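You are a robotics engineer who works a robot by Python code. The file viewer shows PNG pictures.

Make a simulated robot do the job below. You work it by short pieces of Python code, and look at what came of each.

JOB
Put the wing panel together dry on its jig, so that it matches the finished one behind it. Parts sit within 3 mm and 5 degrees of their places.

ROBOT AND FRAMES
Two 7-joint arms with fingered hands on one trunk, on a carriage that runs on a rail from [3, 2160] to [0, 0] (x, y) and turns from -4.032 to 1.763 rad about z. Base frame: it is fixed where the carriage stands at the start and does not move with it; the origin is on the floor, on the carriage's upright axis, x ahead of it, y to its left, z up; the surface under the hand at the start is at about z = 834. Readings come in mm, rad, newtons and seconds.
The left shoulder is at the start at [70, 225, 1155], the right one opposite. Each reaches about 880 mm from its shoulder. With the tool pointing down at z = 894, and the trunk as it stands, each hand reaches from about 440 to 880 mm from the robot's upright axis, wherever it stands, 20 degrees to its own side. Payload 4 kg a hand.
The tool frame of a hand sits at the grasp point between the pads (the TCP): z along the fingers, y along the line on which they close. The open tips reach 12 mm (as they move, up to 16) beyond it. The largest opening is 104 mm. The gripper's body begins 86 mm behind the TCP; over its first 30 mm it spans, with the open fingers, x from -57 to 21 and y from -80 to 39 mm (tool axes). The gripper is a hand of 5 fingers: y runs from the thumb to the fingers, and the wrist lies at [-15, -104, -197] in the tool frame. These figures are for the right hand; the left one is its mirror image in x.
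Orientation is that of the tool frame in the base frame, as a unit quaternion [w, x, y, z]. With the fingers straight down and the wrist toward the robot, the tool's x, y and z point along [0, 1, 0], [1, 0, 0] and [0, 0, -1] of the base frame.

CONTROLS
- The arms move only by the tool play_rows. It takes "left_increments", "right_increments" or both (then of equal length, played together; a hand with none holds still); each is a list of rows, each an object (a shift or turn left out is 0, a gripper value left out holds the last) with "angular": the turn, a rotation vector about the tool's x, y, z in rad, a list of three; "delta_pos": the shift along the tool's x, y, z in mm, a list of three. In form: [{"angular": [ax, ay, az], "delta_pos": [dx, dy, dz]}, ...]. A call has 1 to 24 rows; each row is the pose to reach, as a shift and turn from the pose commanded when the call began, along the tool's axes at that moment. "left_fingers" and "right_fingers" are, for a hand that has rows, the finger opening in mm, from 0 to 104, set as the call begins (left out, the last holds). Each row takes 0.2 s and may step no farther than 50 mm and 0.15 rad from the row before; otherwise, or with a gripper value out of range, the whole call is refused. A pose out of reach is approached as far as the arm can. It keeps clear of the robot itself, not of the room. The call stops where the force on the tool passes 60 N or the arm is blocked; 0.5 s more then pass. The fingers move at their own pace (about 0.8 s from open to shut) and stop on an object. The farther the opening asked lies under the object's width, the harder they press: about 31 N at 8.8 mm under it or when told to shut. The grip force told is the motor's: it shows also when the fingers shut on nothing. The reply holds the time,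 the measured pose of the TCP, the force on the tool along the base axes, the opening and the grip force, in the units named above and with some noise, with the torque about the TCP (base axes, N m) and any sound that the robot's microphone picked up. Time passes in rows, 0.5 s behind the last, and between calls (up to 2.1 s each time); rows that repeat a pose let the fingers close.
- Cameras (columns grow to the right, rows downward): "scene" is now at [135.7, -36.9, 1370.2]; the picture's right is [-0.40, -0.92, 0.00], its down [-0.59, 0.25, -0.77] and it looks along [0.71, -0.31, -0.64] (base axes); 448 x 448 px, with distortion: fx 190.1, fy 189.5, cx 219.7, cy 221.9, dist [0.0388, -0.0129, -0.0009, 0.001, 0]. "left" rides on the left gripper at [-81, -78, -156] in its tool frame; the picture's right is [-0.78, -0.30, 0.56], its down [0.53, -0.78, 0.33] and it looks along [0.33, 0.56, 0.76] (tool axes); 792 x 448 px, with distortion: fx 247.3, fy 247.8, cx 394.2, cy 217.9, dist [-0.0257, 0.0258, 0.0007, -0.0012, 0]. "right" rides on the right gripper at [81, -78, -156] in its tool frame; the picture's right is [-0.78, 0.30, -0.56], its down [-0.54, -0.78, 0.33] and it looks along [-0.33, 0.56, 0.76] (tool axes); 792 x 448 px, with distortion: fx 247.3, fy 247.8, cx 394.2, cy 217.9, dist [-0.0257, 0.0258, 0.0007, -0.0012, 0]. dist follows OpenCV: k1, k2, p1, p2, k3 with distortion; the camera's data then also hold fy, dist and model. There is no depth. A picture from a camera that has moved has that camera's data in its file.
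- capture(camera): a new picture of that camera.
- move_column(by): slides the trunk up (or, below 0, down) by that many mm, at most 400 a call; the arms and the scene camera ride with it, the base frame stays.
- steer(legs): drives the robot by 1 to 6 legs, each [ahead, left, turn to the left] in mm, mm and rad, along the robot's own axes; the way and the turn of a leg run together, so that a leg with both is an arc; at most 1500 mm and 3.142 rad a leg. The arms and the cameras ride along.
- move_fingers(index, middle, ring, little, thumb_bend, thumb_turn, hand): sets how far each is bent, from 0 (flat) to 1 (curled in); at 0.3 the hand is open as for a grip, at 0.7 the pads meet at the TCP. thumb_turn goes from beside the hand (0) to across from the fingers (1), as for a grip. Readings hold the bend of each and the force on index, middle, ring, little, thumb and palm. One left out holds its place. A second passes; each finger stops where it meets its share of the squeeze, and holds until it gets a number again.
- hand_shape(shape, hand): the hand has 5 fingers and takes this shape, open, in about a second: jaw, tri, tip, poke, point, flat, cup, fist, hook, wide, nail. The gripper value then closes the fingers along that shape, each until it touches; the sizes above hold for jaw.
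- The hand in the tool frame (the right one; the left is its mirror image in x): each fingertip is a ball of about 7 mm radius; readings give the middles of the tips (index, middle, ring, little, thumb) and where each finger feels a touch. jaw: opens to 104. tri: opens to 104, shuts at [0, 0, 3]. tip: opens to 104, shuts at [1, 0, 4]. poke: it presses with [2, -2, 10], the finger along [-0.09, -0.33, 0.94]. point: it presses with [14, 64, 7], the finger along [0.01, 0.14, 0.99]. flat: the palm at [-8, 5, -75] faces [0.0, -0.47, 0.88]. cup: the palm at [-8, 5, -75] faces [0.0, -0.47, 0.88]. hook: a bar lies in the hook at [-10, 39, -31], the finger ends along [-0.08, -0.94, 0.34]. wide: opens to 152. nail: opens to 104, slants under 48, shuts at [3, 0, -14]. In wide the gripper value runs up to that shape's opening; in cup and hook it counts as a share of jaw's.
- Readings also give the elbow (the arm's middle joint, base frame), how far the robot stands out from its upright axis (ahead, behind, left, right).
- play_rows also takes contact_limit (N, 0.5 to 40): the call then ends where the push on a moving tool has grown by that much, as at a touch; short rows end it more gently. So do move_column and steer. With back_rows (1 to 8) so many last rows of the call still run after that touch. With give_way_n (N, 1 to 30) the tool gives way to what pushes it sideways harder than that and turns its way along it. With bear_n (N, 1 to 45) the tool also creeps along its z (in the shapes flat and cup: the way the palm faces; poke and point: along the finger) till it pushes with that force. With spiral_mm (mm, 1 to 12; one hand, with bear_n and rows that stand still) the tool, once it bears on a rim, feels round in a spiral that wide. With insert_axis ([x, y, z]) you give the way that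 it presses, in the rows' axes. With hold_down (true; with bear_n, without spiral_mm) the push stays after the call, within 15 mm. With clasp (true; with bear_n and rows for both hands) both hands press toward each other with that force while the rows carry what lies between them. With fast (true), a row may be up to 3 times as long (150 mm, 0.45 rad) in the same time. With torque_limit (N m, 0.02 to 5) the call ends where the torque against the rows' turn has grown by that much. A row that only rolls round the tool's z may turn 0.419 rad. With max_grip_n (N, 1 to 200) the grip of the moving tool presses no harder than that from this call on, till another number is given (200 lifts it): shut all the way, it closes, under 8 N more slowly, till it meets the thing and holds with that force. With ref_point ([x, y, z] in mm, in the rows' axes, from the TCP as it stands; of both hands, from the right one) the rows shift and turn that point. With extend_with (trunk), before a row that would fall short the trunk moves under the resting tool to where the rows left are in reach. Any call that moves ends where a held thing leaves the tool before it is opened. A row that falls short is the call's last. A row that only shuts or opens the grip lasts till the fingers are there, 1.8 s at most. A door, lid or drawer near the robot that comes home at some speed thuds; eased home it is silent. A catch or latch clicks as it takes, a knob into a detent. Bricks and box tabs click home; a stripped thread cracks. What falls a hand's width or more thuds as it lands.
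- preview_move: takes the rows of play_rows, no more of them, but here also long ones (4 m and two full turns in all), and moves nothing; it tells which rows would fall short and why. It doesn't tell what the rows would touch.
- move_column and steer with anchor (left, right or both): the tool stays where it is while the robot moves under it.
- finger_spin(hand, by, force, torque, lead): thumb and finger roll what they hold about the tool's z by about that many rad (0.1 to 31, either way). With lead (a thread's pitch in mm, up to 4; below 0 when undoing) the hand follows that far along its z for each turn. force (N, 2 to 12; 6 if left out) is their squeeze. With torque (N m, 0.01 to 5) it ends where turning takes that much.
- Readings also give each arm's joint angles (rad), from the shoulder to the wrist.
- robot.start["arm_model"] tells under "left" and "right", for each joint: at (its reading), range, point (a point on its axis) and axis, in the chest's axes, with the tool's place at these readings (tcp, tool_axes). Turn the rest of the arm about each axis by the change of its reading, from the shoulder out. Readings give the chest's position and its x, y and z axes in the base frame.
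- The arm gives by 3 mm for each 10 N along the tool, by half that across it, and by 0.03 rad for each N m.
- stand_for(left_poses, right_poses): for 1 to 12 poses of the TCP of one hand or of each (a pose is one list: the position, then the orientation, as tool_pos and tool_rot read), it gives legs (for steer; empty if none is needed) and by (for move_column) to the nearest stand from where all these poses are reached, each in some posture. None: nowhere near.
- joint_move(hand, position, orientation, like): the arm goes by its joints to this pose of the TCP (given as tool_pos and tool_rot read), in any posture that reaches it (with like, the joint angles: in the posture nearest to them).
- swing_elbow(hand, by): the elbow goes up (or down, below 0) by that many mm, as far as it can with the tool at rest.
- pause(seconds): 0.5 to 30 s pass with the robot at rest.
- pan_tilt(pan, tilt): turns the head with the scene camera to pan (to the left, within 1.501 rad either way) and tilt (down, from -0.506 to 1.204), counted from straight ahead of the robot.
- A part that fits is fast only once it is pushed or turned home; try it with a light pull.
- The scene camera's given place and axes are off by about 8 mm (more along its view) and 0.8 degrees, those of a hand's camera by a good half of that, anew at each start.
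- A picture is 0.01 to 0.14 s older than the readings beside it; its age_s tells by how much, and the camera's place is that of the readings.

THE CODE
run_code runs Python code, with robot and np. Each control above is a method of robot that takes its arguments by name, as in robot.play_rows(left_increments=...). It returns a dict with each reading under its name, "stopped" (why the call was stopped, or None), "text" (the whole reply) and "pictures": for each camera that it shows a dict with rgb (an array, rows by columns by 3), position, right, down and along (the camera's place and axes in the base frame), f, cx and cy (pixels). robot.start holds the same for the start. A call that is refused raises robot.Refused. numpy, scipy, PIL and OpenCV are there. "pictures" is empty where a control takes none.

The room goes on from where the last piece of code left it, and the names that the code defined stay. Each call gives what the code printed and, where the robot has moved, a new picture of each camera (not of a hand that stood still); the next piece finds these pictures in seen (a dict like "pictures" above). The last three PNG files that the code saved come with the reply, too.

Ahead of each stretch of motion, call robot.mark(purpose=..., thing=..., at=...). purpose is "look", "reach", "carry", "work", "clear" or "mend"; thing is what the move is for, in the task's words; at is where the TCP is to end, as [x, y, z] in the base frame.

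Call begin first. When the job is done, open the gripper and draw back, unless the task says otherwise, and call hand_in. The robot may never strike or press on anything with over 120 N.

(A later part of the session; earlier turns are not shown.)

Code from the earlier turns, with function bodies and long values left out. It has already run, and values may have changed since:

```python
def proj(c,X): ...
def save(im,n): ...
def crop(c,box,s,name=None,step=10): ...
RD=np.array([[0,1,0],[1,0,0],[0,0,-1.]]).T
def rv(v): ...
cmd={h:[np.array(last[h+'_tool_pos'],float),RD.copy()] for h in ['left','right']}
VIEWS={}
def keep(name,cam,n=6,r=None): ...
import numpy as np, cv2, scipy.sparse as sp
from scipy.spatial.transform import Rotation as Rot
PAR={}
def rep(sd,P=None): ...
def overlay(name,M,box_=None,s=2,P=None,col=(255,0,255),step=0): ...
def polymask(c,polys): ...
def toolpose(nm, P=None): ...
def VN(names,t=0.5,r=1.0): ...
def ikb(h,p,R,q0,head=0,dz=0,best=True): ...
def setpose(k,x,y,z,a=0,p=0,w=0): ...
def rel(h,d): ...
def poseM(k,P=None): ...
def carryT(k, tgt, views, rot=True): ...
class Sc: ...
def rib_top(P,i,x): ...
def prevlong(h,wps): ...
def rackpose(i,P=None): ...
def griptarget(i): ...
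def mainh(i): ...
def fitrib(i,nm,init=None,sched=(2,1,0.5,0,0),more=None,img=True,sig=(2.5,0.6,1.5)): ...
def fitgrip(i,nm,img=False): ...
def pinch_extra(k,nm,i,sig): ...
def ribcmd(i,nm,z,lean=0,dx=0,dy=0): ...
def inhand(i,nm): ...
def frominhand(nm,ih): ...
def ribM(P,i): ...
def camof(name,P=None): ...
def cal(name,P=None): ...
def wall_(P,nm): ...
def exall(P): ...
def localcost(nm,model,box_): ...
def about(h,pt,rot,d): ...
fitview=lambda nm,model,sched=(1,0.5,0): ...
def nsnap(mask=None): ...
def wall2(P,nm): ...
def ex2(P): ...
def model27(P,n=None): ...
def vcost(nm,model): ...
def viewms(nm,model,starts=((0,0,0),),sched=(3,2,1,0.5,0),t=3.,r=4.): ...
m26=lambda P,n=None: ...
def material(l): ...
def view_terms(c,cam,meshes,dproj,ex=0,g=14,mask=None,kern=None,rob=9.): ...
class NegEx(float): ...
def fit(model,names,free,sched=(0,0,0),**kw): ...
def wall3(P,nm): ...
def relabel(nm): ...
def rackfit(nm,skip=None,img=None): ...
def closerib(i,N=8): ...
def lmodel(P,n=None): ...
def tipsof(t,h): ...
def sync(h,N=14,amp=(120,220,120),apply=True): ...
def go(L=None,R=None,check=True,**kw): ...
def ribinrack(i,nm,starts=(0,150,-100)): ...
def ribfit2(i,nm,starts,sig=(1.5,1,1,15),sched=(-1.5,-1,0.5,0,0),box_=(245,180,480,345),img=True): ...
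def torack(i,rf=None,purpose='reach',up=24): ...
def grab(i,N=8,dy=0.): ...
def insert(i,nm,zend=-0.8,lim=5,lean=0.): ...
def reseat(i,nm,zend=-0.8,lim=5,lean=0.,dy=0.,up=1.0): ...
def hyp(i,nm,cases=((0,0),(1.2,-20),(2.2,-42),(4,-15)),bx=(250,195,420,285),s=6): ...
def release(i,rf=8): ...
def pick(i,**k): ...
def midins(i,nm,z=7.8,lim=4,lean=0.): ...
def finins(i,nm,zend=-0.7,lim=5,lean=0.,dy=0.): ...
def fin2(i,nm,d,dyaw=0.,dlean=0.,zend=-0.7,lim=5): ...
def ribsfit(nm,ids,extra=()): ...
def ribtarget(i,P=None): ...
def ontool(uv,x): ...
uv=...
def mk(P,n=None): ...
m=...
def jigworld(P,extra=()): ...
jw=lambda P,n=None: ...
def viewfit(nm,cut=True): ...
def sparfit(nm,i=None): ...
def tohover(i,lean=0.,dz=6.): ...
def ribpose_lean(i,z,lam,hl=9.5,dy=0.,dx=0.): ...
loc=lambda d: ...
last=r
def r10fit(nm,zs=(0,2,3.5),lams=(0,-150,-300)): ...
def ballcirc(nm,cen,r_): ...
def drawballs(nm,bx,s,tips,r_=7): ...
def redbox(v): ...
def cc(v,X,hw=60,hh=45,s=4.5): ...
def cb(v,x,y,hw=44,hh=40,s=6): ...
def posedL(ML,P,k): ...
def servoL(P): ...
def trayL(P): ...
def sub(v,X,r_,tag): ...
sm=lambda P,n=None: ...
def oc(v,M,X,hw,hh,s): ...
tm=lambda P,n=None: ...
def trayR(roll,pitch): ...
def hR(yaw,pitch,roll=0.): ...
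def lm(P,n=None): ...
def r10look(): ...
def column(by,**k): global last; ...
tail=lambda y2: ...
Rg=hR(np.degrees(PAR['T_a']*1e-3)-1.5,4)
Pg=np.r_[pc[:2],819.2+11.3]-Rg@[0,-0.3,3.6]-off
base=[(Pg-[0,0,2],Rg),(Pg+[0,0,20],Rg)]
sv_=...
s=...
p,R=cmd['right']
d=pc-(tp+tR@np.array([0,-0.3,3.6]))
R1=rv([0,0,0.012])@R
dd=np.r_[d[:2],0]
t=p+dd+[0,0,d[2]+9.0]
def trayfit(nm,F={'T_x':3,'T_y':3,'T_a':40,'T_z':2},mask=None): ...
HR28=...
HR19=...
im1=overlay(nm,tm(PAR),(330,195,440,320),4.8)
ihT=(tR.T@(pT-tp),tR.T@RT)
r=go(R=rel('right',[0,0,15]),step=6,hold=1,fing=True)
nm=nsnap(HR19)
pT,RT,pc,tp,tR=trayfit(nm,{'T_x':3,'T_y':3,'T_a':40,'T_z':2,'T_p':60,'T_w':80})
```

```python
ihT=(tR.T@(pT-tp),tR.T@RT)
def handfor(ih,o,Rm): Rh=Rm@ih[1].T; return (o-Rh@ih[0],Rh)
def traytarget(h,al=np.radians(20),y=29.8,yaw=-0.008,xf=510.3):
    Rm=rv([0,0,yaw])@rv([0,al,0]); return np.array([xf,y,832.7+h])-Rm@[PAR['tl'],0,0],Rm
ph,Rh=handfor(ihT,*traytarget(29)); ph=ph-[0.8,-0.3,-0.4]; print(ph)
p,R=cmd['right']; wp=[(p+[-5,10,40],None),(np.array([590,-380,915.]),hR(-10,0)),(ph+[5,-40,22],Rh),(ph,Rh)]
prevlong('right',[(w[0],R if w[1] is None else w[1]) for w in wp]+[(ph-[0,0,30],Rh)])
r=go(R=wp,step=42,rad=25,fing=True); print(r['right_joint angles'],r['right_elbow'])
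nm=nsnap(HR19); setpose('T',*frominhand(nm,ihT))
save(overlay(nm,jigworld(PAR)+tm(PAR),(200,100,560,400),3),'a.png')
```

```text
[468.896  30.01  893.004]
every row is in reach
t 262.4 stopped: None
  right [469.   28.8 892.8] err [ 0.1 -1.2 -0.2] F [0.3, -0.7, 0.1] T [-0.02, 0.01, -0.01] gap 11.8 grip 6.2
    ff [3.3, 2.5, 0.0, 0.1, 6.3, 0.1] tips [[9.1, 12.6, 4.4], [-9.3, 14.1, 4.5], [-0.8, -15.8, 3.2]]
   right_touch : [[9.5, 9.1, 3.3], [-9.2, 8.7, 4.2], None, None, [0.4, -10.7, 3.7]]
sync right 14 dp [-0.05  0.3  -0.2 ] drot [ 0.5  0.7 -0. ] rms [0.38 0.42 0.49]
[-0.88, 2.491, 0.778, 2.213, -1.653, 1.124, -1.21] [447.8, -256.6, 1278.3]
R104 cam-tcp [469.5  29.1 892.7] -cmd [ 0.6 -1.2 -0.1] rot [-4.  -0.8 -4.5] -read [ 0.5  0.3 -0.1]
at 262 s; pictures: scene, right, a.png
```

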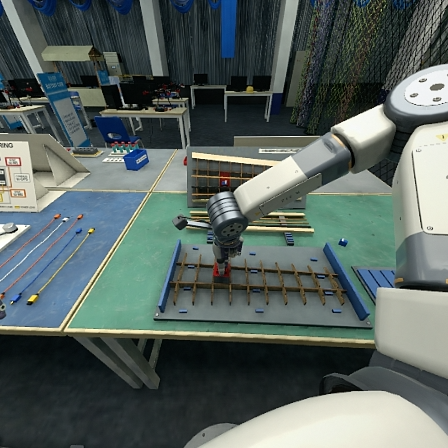

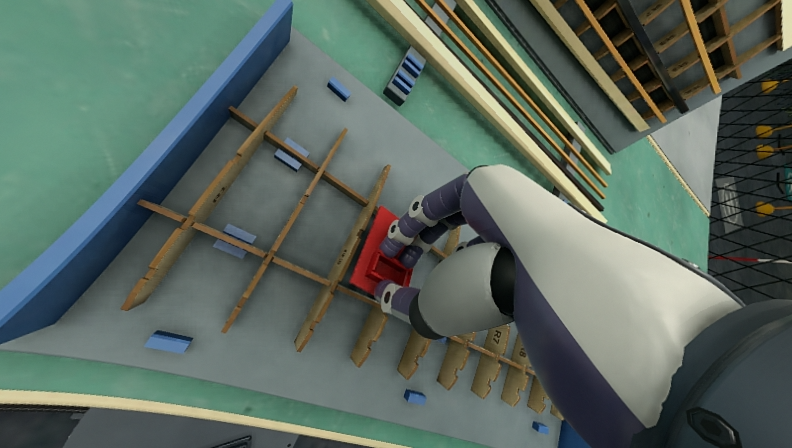

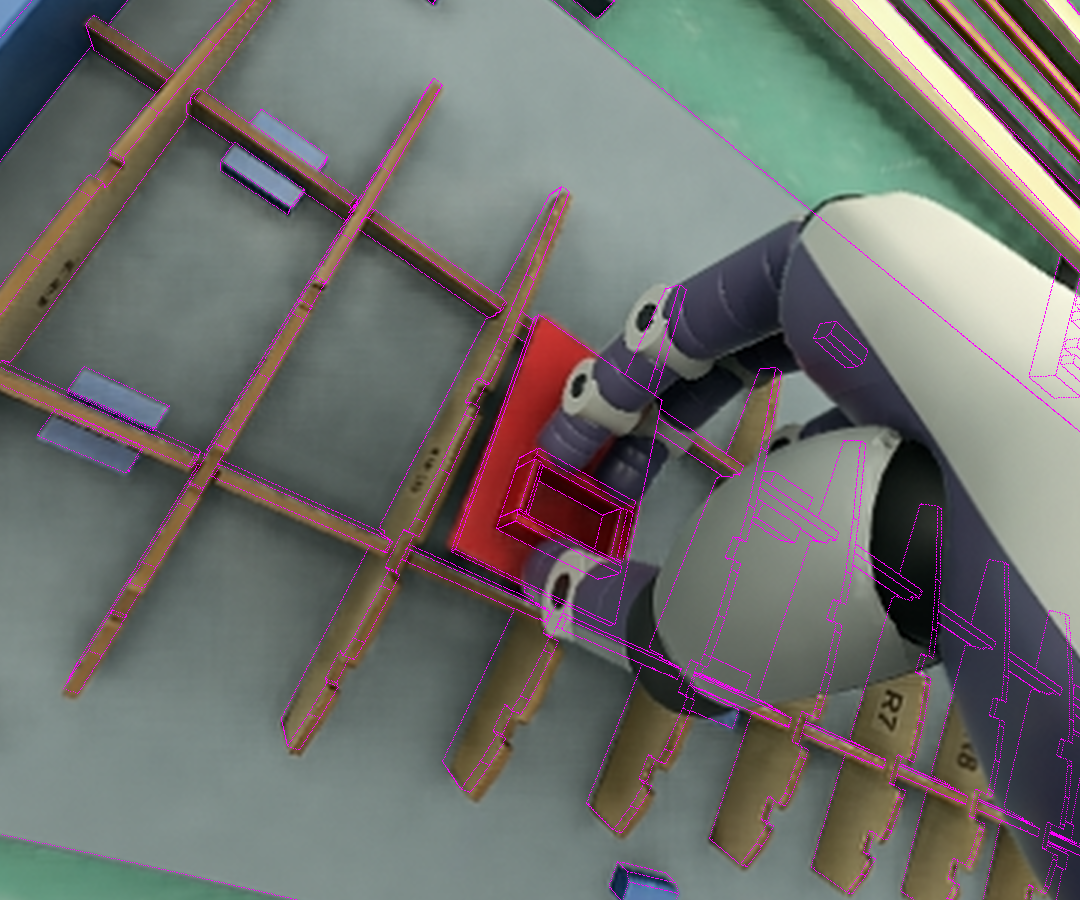

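```python
setpose('T',*frominhand(nm,ihT))
def jwt(P=None):
    return jw(P)+tm(P) if P is not None else jw()+tm()
```

```text
at 262 s; pictures: none, as the robot has not moved
```

```python
c=VIEWS[nm]; full=c['mask'].copy()
# mask tray area
pT,RT=poseM('T')
pts=np.array([pT+RT@[x,y,z] for x in (-2,PAR['tl']+3) for y in (-25,25) for z in (0,12)])
uv=np.array([proj(camof(nm),p) for p in pts]).reshape(-1,2); hull=cv2.convexHull(uv.astype(np.int32))
m=full.copy(); cv2.fillConvexPoly(m,hull,0); c['mask']=m
viewfit(nm,cut=False); ribsfit(nm,[3,4,5])
c['mask']=full
setpose('T',*frominhand(nm,ihT)); print([round(PAR['T_'+a],1) for a in 'xyzapw'])
out=trayfit(nm,{'T_x':2,'T_y':2,'T_a':40,'T_z':2,'T_p':40,'T_w':40})
save(overlay(nm,jw(PAR)+tm(PAR),(230,60,560,340),3),'a')
```

```text
Traceback (most recent call last):
  File "code175", line 5, in <module>
    uv=np.array([proj(camof(nm),p) for p in pts]).reshape(-1,2); hull=cv2.convexHull(uv.astype(np.int32))
                 ~~~~^^^^^^^^^^^^^
  File "code2", line 10, in proj
    R,K,d,p=camRK(c)
            ~~~~~^^^
  File "code2", line 5, in camRK
    R=np.array([c['right'],c['down'],c['along']],float)
                ~^^^^^^^^^
TypeError: tuple indices must be integers or slices, not str
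at 262 s; pictures: none, as the robot has not moved
```

```python
uv=np.array([proj(cal(nm),p) for p in pts]).reshape(-1,2); hull=cv2.convexHull(uv.astype(np.int32))
m=full.copy(); cv2.fillConvexPoly(m,hull,0); c['mask']=m
viewfit(nm,cut=False); ribsfit(nm,[3,4,5])
c['mask']=full
setpose('T',*frominhand(nm,ihT)); print([round(PAR['T_'+a],1) for a in 'xyzapw'])
out=trayfit(nm,{'T_x':2,'T_y':2,'T_a':40,'T_z':2,'T_p':40,'T_w':40})
save(overlay(nm,jw(PAR)+tm(PAR),(230,60,560,340),3),'a'); save(crop(c,(230,60,560,340),3),'b')
```

```text
R104 corr [ 0.5  0.5 -1.2 -1.  -2.   0.5] cost 9.8 tcp [470.3  29.5 891.6] off [ 1.5 -0.8 -1.2]
B3 [441.4  54.9 832.7  -6.6  11.1   0. ] nominal y 54.3 9.73
B4 [441.3   4.8 832.7 -10.  -11.9   0. ] nominal y 4.3 9.69
B5 [441.2 -44.4 832.7 -14.2  33.4   0. ] nominal y -45.7 9.68
[np.float64(447.7), np.float64(30.2), np.float64(883.7), np.float64(-12.1), np.float64(-4.5), np.float64(346.9)]
T_x 447.15(0.12), T_y 31.75(0.39), T_a -50.31(5.08), T_z 883.69(0.84), T_p -2.89(7.35), T_w 341.82(6.89)
balls-pocket [array([14.3,  7.8, 11.2]), array([ 15.6, -10.6,  11.4]), array([-14.2,  -1.7,  11.5])] hand rot [-11. -37. -11.]
Traceback (most recent call last):
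  File "code176", line 7, in <module>
    save(overlay(nm,jw(PAR)+tm(PAR),(230,60,560,340),3),'a'); save(crop(c,(230,60,560,340),3),'b')
    ~~~~^^^^^^^^^^^^^^^^^^^^^^^^^^^^^^^^^^^^^^^^^^^^^^^^^^^^
  File "code2", line 51, in save
    def save(im,n): Image.fromarray(np.ascontiguousarray(im)).save(n)
                    ~~~~~~~~~~~~~~~~~~~~~~~~~~~~~~~~~~~~~~~~~~~~~~^^^
ValueError: unknown file extension:
at 262 s; pictures: none, as the robot has not moved
```

```python
save(overlay(nm,jw(PAR)+tm(PAR),(230,60,560,340),3),'a.png'); save(crop(c,(230,60,560,340),3),'b.png')
```

```text
at 262 s; pictures: a.png, b.png
```

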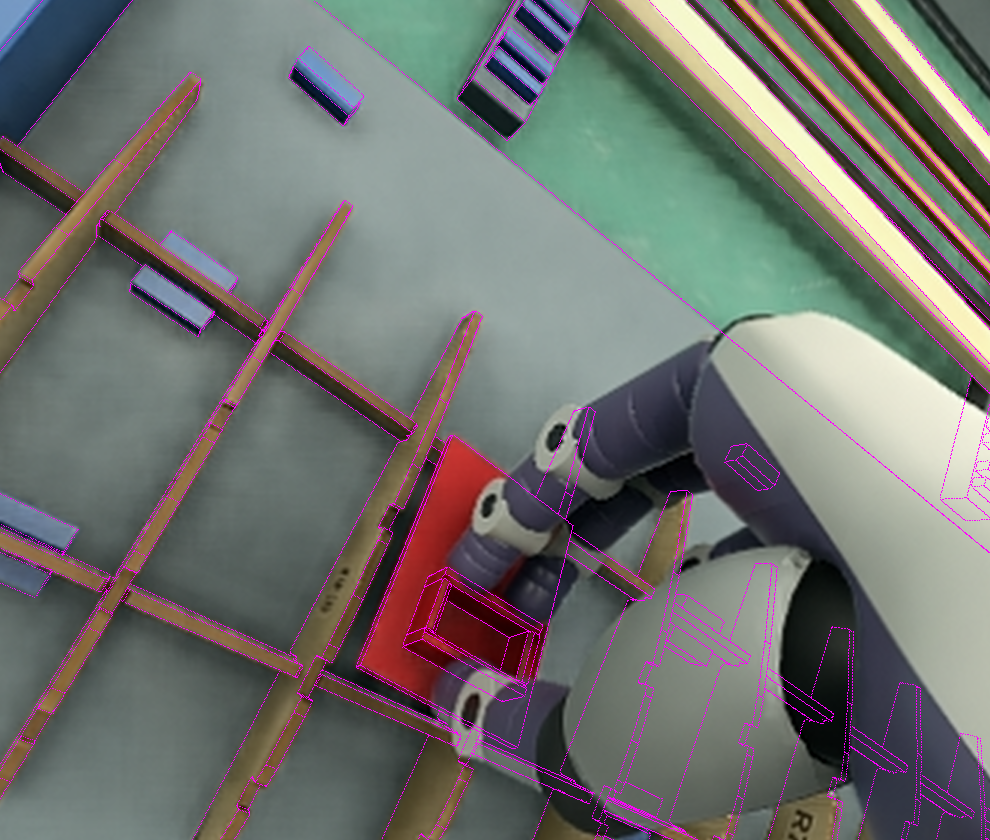

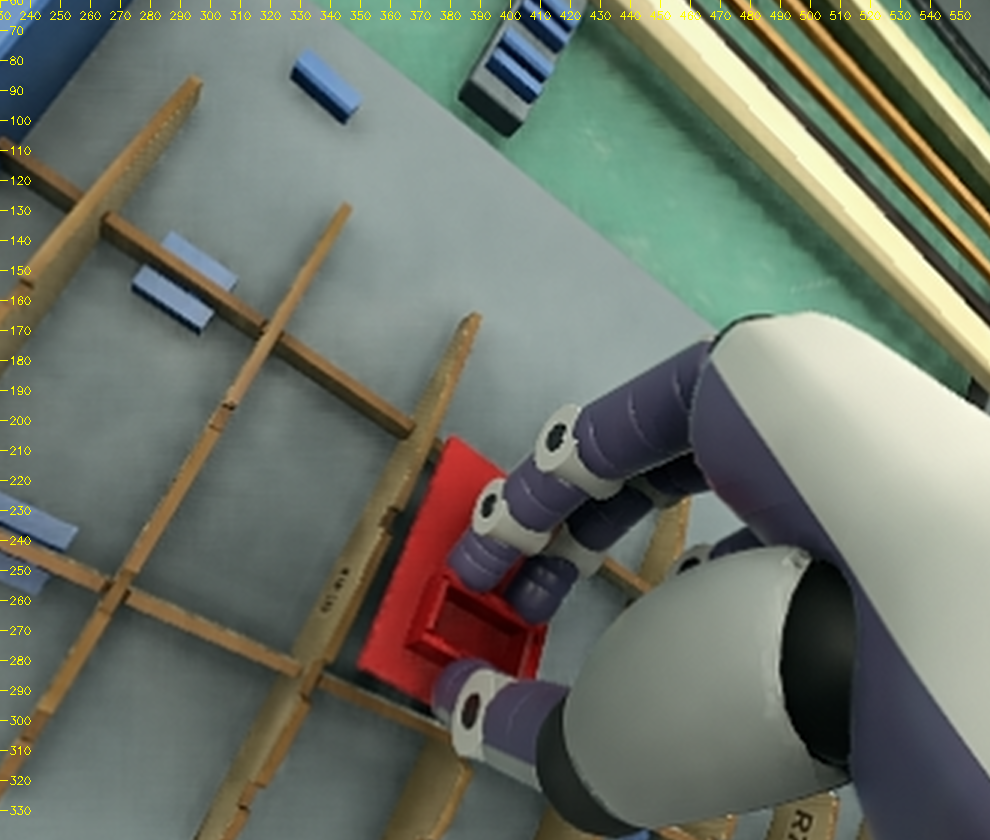

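```python
Tfit=[PAR['T_'+a] for a in 'xyzapw']
bx=(340,195,425,305)
a1=overlay(nm,tm(PAR),bx,7,col=(0,255,255)); c1=vcost(nm,tm)
setpose('T',*frominhand(nm,ihT)); a2=overlay(nm,tm(PAR),bx,7,col=(0,255,255)); c2=vcost(nm,tm)
print(c1,c2)
save(np.hstack([a1,a2]),'a.png')
for F in [{'T_x':2,'T_y':2,'T_a':40},{'T_x':2,'T_y':2,'T_a':40,'T_z':1},{'T_x':2,'T_y':1,'T_a':40,'T_z':1,'T_p':20,'T_w':20}]:
    setpose('T',*frominhand(nm,ihT)); trayfit(nm,F); print(vcost(nm,tm))
```

```text
6.895451283549491 9.929985378083204
T_x 447.18(0.07), T_y 31.70(0.11), T_a -51.03(3.75)
balls-pocket [array([14.2,  7.9, 11.4]), array([ 15.5, -10.5,  11.5]), array([-14.3,  -1.7,  11.5])] hand rot [-10. -42.  -9.]
6.907888334934682
T_x 447.15(0.09), T_y 31.89(0.25), T_a -51.28(3.71), T_z 884.00(0.48)
balls-pocket [array([14.3,  7.7, 11.1]), array([ 15.7, -10.7,  11.2]), array([-14.2,  -1.9,  11.2])] hand rot [-10. -42.  -9.]
6.9523017625927945
T_x 447.12(0.10), T_y 31.70(0.31), T_a -49.68(4.74), T_z 883.58(0.66), T_p -3.53(6.86), T_w 340.07(6.34)
balls-pocket [array([14.3,  7.9, 11.3]), array([ 15.6, -10.5,  11.4]), array([-14.2,  -1.7,  11.6])] hand rot [-10. -35. -11.]
6.9345369874349245
at 262 s; pictures: a.png
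```

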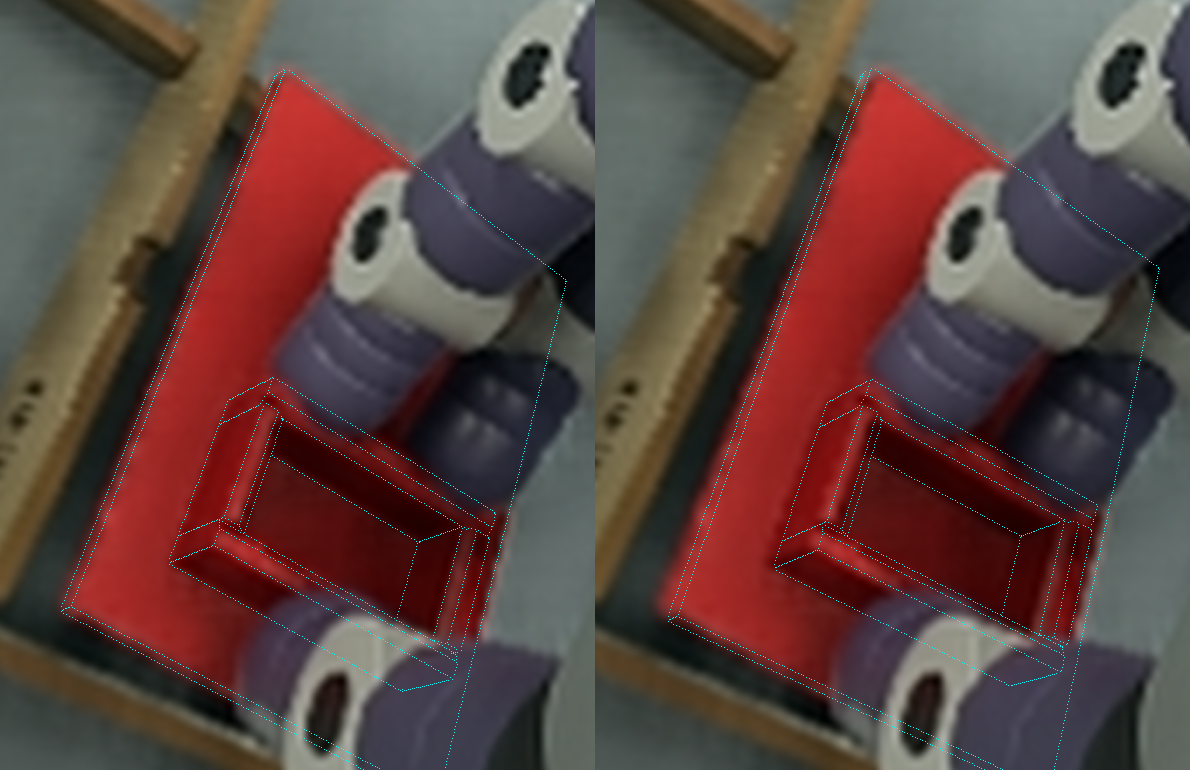

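```python
setpose('T',447.17,31.7,883.7,-50.5,-3.5,343)
def inhand(nm,k):
    tp,tR=toolpose(nm); p,R=poseM(k); return (tR.T@(p-tp),tR.T@R)
ihT=inhand(nm,'T')
def poselist(o,Rm): return list(o)+list(Rot.from_matrix(Rm).as_euler('ZXY')*1e3)
o,Rm=traytarget(17,y=29.2,xf=510.2); tg=poselist(o,Rm); print(np.round(tg,1))
t=carryT('T',tg,[nm])['right']; print(t[0].round(1),cmd['right'][0].round(1),(Rot.from_matrix(t[1]@cmd['right'][1].T).as_rotvec()*1e3).round())
robot.mark(purpose='carry',thing='servo tray',at=[float(x) for x in t[0]])
r=go(R=[t],step=8,contact_limit=3)
nm=nsnap(HR19)
def traycheck(nm):
    global ihT
    c=VIEWS[nm]; full=c['mask'].copy()
    setpose('T',*frominhand(nm,ihT)); pT,RT=poseM('T')
    pts=np.array([pT+RT@[x,y,z] for x in (-2,PAR['tl']+3) for y in (-25,25) for z in (0,12)])
    uv=np.array([proj(cal(nm),p) for p in pts]).reshape(-1,2); hull=cv2.convexHull(uv.astype(np.int32))
    m=full.copy(); cv2.fillConvexPoly(m,hull,0); c['mask']=m
    viewfit(nm,cut=False); c['mask']=full
    setpose('T',*frominhand(nm,ihT)); print([round(PAR['T_'+a],1) for a in 'xyzapw'])
    trayfit(nm,{'T_x':2,'T_y':1.5,'T_a':40,'T_z':1,'T_p':20,'T_w':20}); print(vcost(nm,tm))
    pT,RT=poseM('T'); print('corners',[(pT+RT@[x,y,0]).round(1) for x,y in ((0,22.6),(0,-22.6),(PAR['tl']+1.3,22.6),(PAR['tl']-1.3,-22.6))])
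    save(overlay(nm,jw(PAR)+tm(PAR),(300,170,460,330),6,col=(0,255,255)),'a.png')
traycheck(nm)
```

```text
[446.9  29.7 872.7  -8.    0.  349.1]
[468.7  29.3 881.7] [468.8  30.3 892.8] [ 4.  6. 42.]
t 263.4 stopped: None
  right [467.8  29.  882. ] err [-0.9 -0.3  0.3] F [0.6, 0.9, -0.3] T [-0.03, 0.0, 0.02] gap 13.0 grip 5.7
   right_touch : [[9.0, 9.1, 3.3], [-9.0, 9.5, 4.3], None, None, [0.2, -11.0, 4.8]]
sync right 14 dp [-0.01 -0.05  0.15] drot [ 0.1 -0.3  0.2] rms [0.41 0.4  0.52]
R105 cam-tcp [467.7  29.  881.8] -cmd [-1.  -0.2 -0.1] rot [-0.8  1.7 -5.7] -read [-0.1  0.  -0.2]
R105 corr [ 1.6 -0.1 -0.7 -0.1 -1.1  0.6] cost 9.5 tcp [469.5  29.  881.1] off [ 0.8 -0.3 -0.7]
[np.float64(446.2), np.float64(30.2), np.float64(873.5), np.float64(-9.0), np.float64(4.1), np.float64(352.5)]
T_x 446.45(0.11), T_y 29.43(0.31), T_a 6.86(5.26), T_z 872.97(0.67), T_p -12.91(8.23), T_w 335.34(7.62)
balls-pocket [array([14.2,  8.2, 11.2]), array([ 15.4, -10.1,  11.4]), array([-14.5,  -1.2,  11.7])] hand rot [ 11. -21. -20.]
9.036273243510319
corners [array([446.3,  52. , 872.7]), array([446.6,   6.8, 873.3]), array([511.1,  52.2, 850.1]), array([509. ,   7. , 851.5])]
at 263 s; pictures: scene, right, a.png
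```

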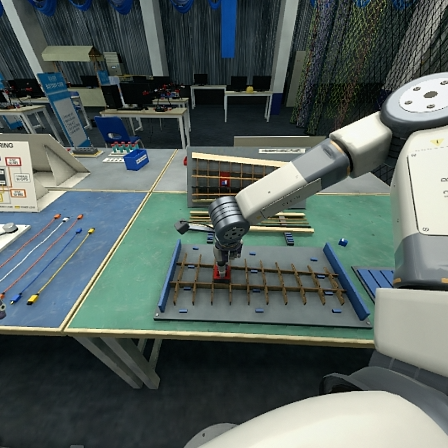

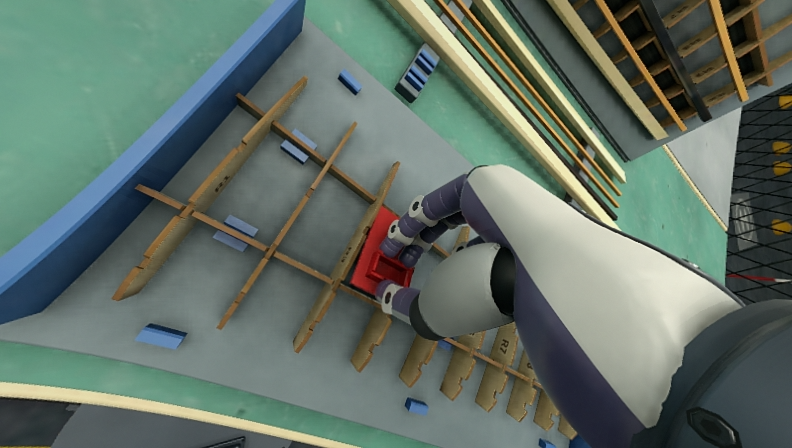

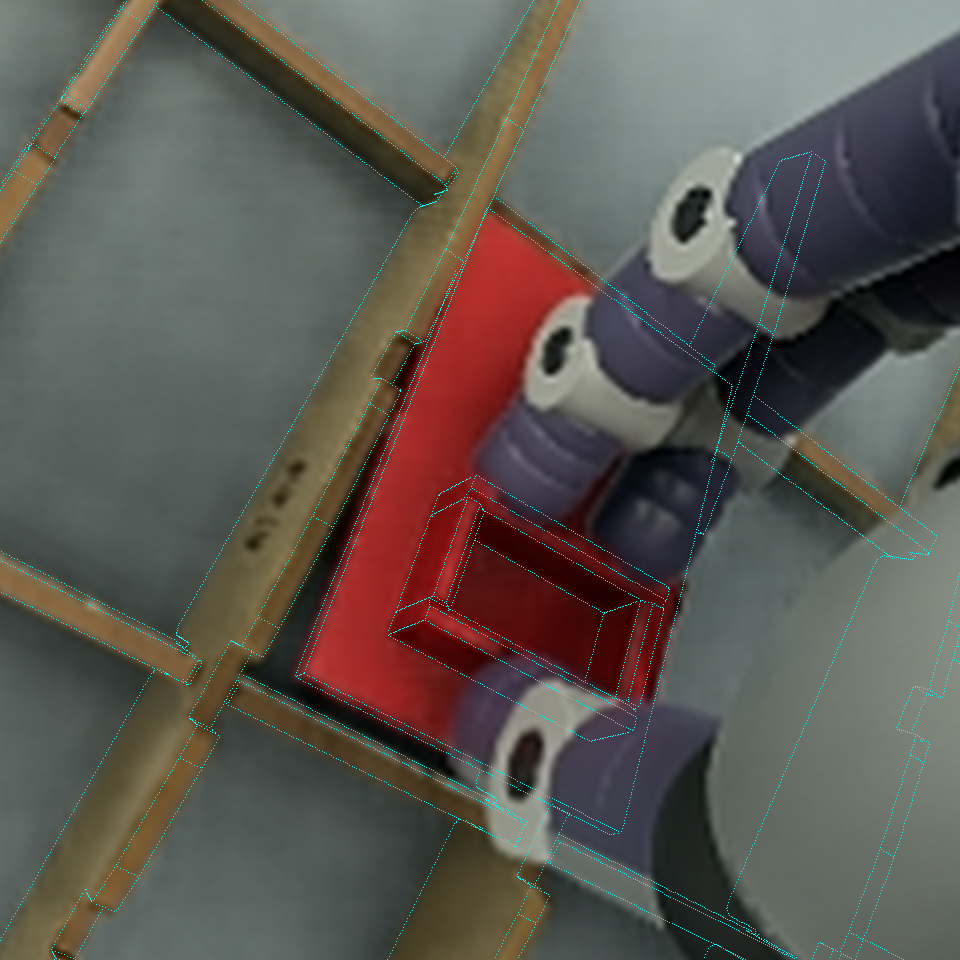

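```python
setpose('T',446.45,29.45,873.1,4,-8,340); ihT=inhand(nm,'T')
o,Rm=traytarget(0.3,y=29.3,xf=510.0,yaw=-0.006); tg=poselist(o,Rm); print(np.round(tg,1))
t=carryT('T',tg,[nm])['right']; print(t[0].round(1),cmd['right'][0].round(1),(Rot.from_matrix(t[1]@cmd['right'][1].T).as_rotvec()*1e3).round())
r=go(R=[t],step=4,contact_limit=2.5)
nm=nsnap(HR19)
traycheck(nm)
```

```text
[446.7  29.7 856.   -6.   -0.  349.1]
[469.   29.2 864.6] [468.7  29.2 881.8] [  8.   9. -10.]
t 265.1 stopped: None
  right [469.3  29.  865.8] err [ 0.3 -0.2  1.2] F [-0.7, -0.3, 1.3] T [-0.01, -0.01, -0.03] gap 14.3 grip 5.6
   right_touch : [[8.5, 10.0, 7.3], [-8.8, 9.4, 4.0], None, None, [-0.4, -11.5, 3.5]]
sync right 14 dp [0.14 0.07 0.07] drot [ 0.6 -0.4 -0.4] rms [0.42 0.41 0.49]
R106 cam-tcp [469.7  29.3 863.2] -cmd [ 0.6  0.1 -1.4] rot [ 0.4 -3.2  4.2] -read [ 0.4  0.3 -2.6]
R106 corr [-0.3 -0.4  0.4 -1.2 -3.4 -0.3] cost 8.7 tcp [469.9  28.8 863.8] off [ 0.8 -0.5 -0.8]
[np.float64(446.9), np.float64(29.3), np.float64(855.8), np.float64(2.7), np.float64(0.8), np.float64(341.3)]
T_x 446.31(0.13), T_y 29.15(0.35), T_a -64.22(6.49), T_z 855.19(0.74), T_p 16.96(14.36), T_w 282.19(9.27)
balls-pocket [array([14.5, 10.7,  9.7]), array([16.9, -7.4, 10.5]), array([-13.4,  -0.3,  12.2])] hand rot [-31.  34.  40.]
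11.009422788687766
corners [array([447.8,  51.7, 855.6]), array([444.9,   6.6, 854.8]), array([513.6,  47.8, 836.5]), array([508.2,   2.8, 836.4])]
at 265 s; pictures: scene, right, a.png
```

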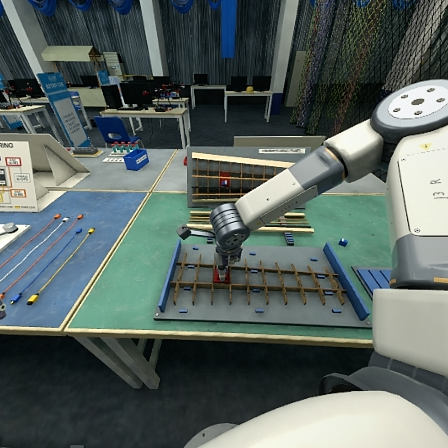

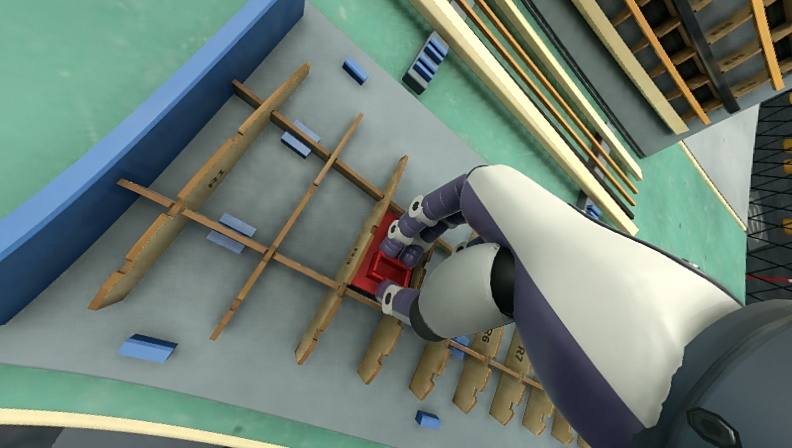

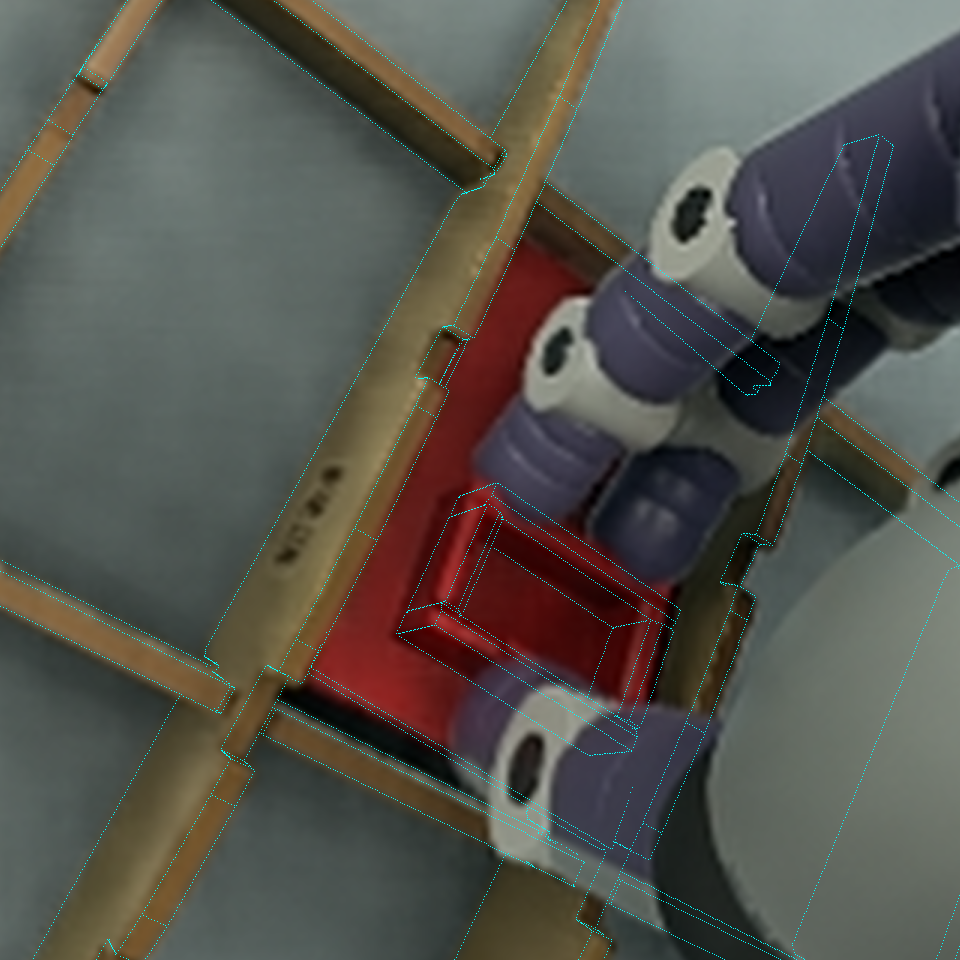

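```python
setpose('T',*frominhand(nm,ihT))
jt=lambda P,n=None: jigworld(P)+posedL(trayL(P),P,'T')
sd=fit(jt,[nm],{'T_x':1.5,'T_y':1,'T_a':20,'T_z':1.5,'T_p':20,'T_w':30},sched=(1,0.5,0,0),neff=100,verbose=False,g=20); rep(sd)
pT,RT=poseM('T'); print('corners',[(pT+RT@[x,y,0]).round(1) for x,y in ((0,22.6),(0,-22.6),(PAR['tl']+1.3,22.6),(PAR['tl']-1.3,-22.6))])
bx=(335,190,435,310)
save(np.hstack([overlay(nm,jt(PAR),bx,7,col=(0,255,255)),crop(VIEWS[nm],bx,7)]),'a.png')
```

```text
T_x 446.68(0.19), T_y 29.24(0.53), T_a 13.31(10.96), T_z 856.34(1.09), T_p 2.36(15.32), T_w 345.33(16.81)
corners [array([446.4,  51.8, 856.4]), array([447. ,   6.6, 856.3]), array([511. ,  52.7, 833.2]), array([509.1,   7.5, 833.9])]
at 265 s; pictures: a.png
```

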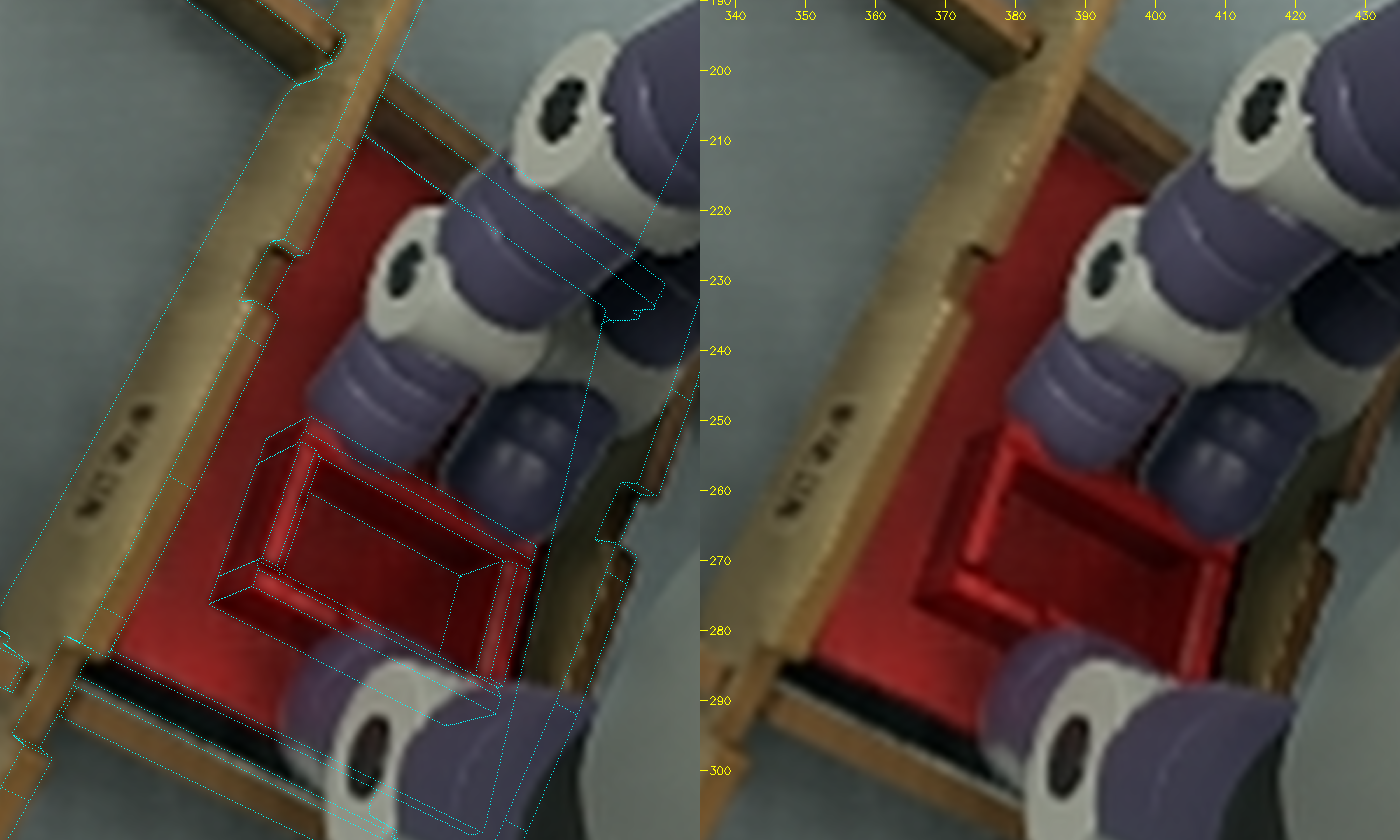

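```python
p,R=cmd['right']; p=p.copy(); R=R.copy()
robot.mark(purpose='clear',thing='servo tray',at=[float(x) for x in p+[-4,0,30]])
r=go(R=[(p+[0.7,0,0],R)],rf=28,n=3,contact_limit=4)
r=go(R=[(p+[-3,0,30],R)],step=12)
nm=nsnap(HR28)
viewfit(nm,cut=False)
setpose('T',443.4,29.7,832.7,-7,0,0)
sd=fit(jt,[nm],{'T_x':1.5,'T_y':1,'T_a':20,'T_z':1.5,'T_p':20,'T_w':30},sched=(1,0.5,0,0),neff=100,verbose=False,g=20); rep(sd)
bx=(335,200,435,320)
save(np.hstack([overlay(nm,jt(PAR),bx,7,col=(0,255,255)),crop(VIEWS[nm],bx,7)]),'a.png')
```

```text
t 266.4 stopped: None
  right [469.   28.2 863.4] err [-0.9 -1.  -1.2] F [0.5, -0.6, -0.3] T [-0.02, -0.01, -0.01] gap 26.6 grip 0.1
sync right 14 dp [-0.37 -0.34  0.17] drot [-2.7  2.   1.6] rms [0.53 0.59 0.39]
t 267.4 stopped: None
  right [465.2  28.6 893.7] err [-1.  -0.6 -0.9] F [-0.5, -0.6, -0.5] T [-0.05, 0.0, 0.01] gap 26.5 grip 0.1
sync right 14 dp [-0.23  0.03 -0.01] drot [1.  0.5 0.6] rms [0.52 0.55 0.46]
R107 cam-tcp [467.2  29.6 893.8] -cmd [ 1.3  0.3 -0.8] rot [-0.2 -0.8 -6.4] -read [2.  1.  0.1]
R107 corr [-0.4 -0.3 -1.3 -0.4 -0.9  0.6] cost 9.8 tcp [467.   29.2 892.6] off [ 1.1 -0.1 -2.1]
T_x 443.67(0.21), T_y 29.23(0.44), T_a 6.89(9.39), T_z 832.36(1.13), T_p -5.65(15.42), T_w 23.40(17.10)
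at 267 s; pictures: scene, right, a.png
```

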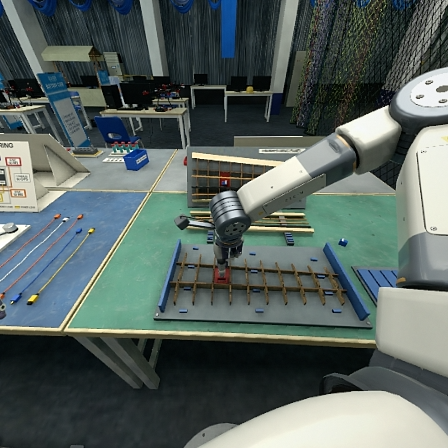

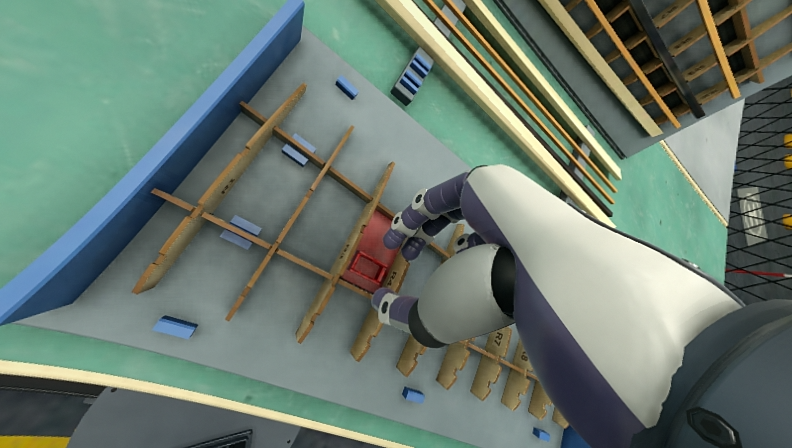

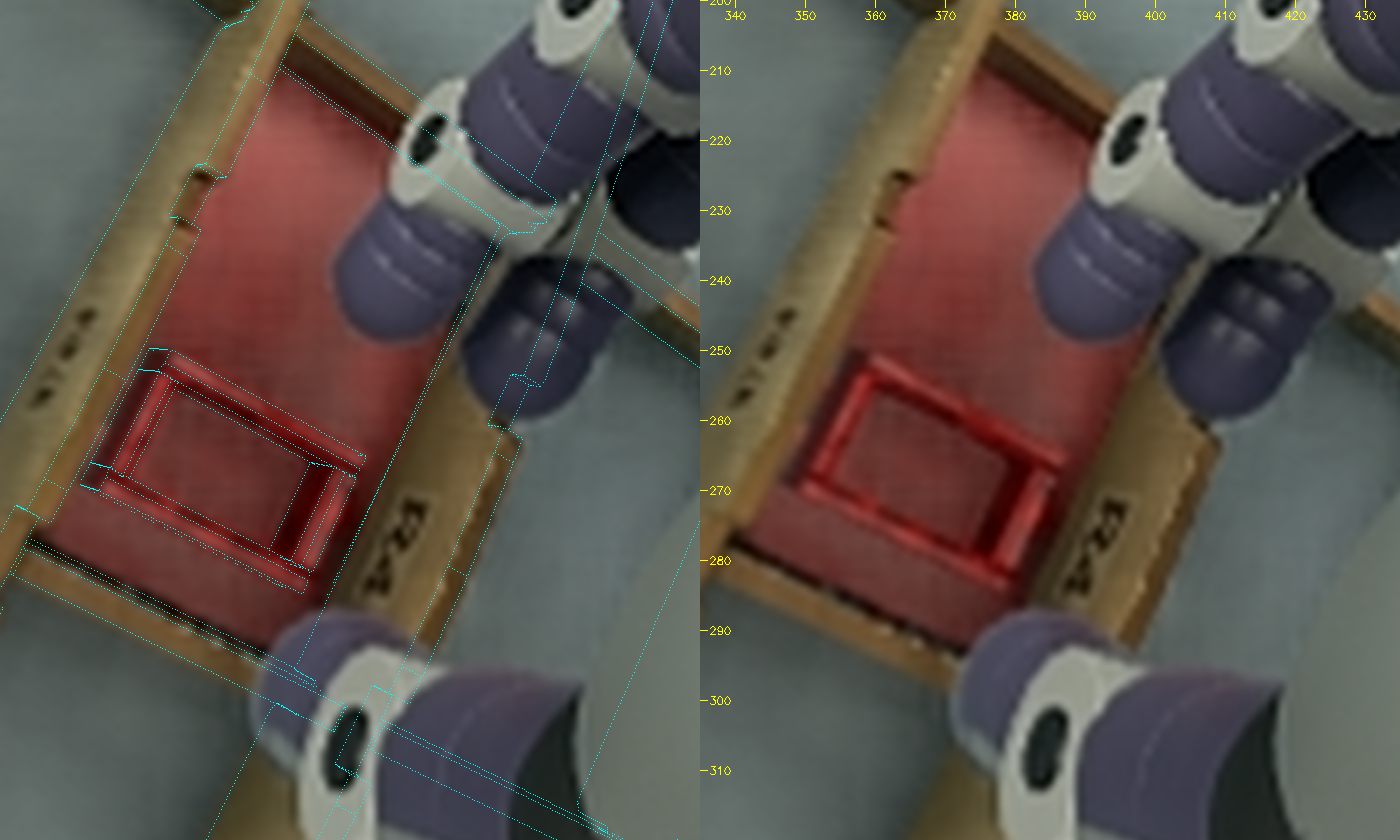

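```python
setpose('T',443.4,29.7,832.7,-7,0,0)
sd=fit(jt,[nm],{'T_x':1.5,'T_y':1,'T_a':20},sched=(1,0.5,0,0),neff=100,verbose=False,g=20); rep(sd)
print([PAR['V_'+a] for a in 'xyzapw']); print([k for k in VIEWS if k[0] not in 'LR'])
c=keep('S107','scene',5)
save(np.hstack([overlay('S107',sm(PAR),(320,220,370,270),12,col=(0,255,255)),crop(c,(320,220,370,270),12)]),'a.png')
```

```text
T_x 443.74(0.13), T_y 29.47(0.23), T_a 9.33(9.06)
[646.4333586290994, -409.2484749720285, 819.2, 2620.9027500818693, 0, 0]
['S0', 'S1', 'S8', 'Sx', 'Sy']
at 267 s; pictures: a.png
```

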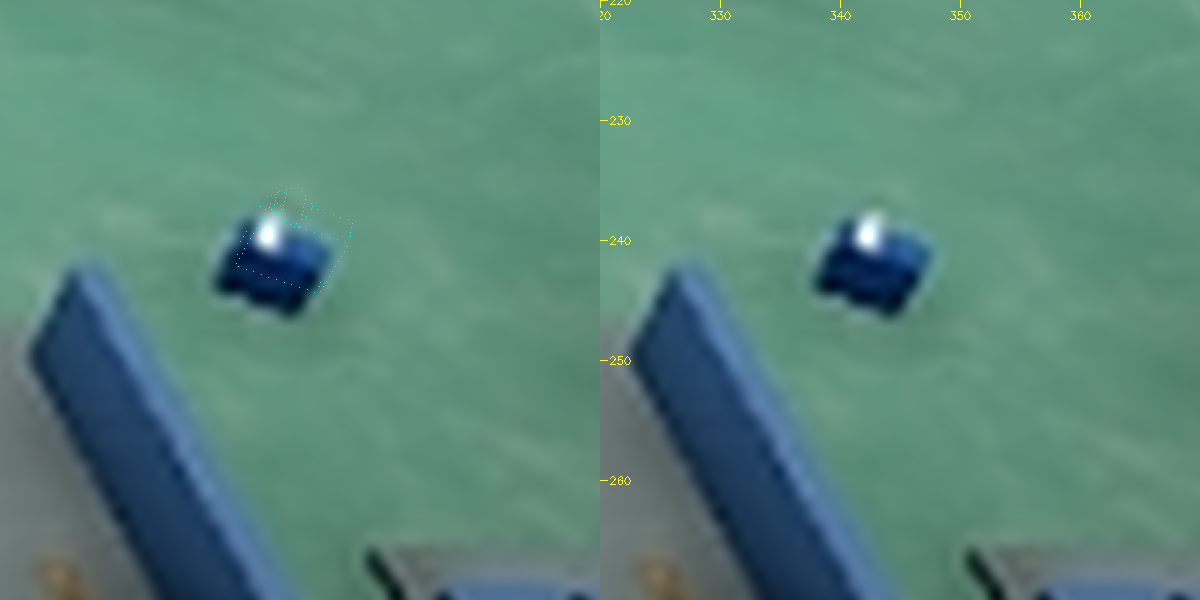

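```python
c=VIEWS['S107']; c['mask']=polymask(c,[[(170,215),(215,190),(330,130),(448,90),(448,448),(372,448),(372,300),(372,190),(260,235),(240,262),(236,285),(210,285),(210,245)]])
sd=fit(jw,['S107'],VN(['S107'],6,12),sched=(-3,-2,-1,0.5,0),neff=100,verbose=False); rep(sd)
save(np.hstack([overlay('S107',sm(PAR)+jw(PAR),(310,215,370,275),10,col=(0,255,255)),crop(c,(310,215,370,275),10)]),'a.png')
pv,Rv=poseM('V'); g=pv+Rv@[0,3.5,18.7+3.5]; print(g)
Rp=hR(-30,0); Rq=hR(-180,0)
prevlong('right',[((480,0,930),hR(0,-15)),((600,-330,925),hR(-25,0)),(g+[0,0,40],Rp),(g,Rp),(g+[0,0,70],Rp),((580,-250,925),hR(-80,0)),((510,-90,925),hR(-130,0)),((461,33,905),Rq),((461,33,862),Rq)])
```

```text
S107.tx -7.53(0.54), S107.ty -0.75(1.13), S107.tz 10.21(0.60), S107.rx 1.12(1.57), S107.ry -8.90(1.10), S107.rz 0.74(0.88)
[ 644.692 -412.285  841.4  ]
every row is in reach
at 267 s; pictures: scene, a.png
```

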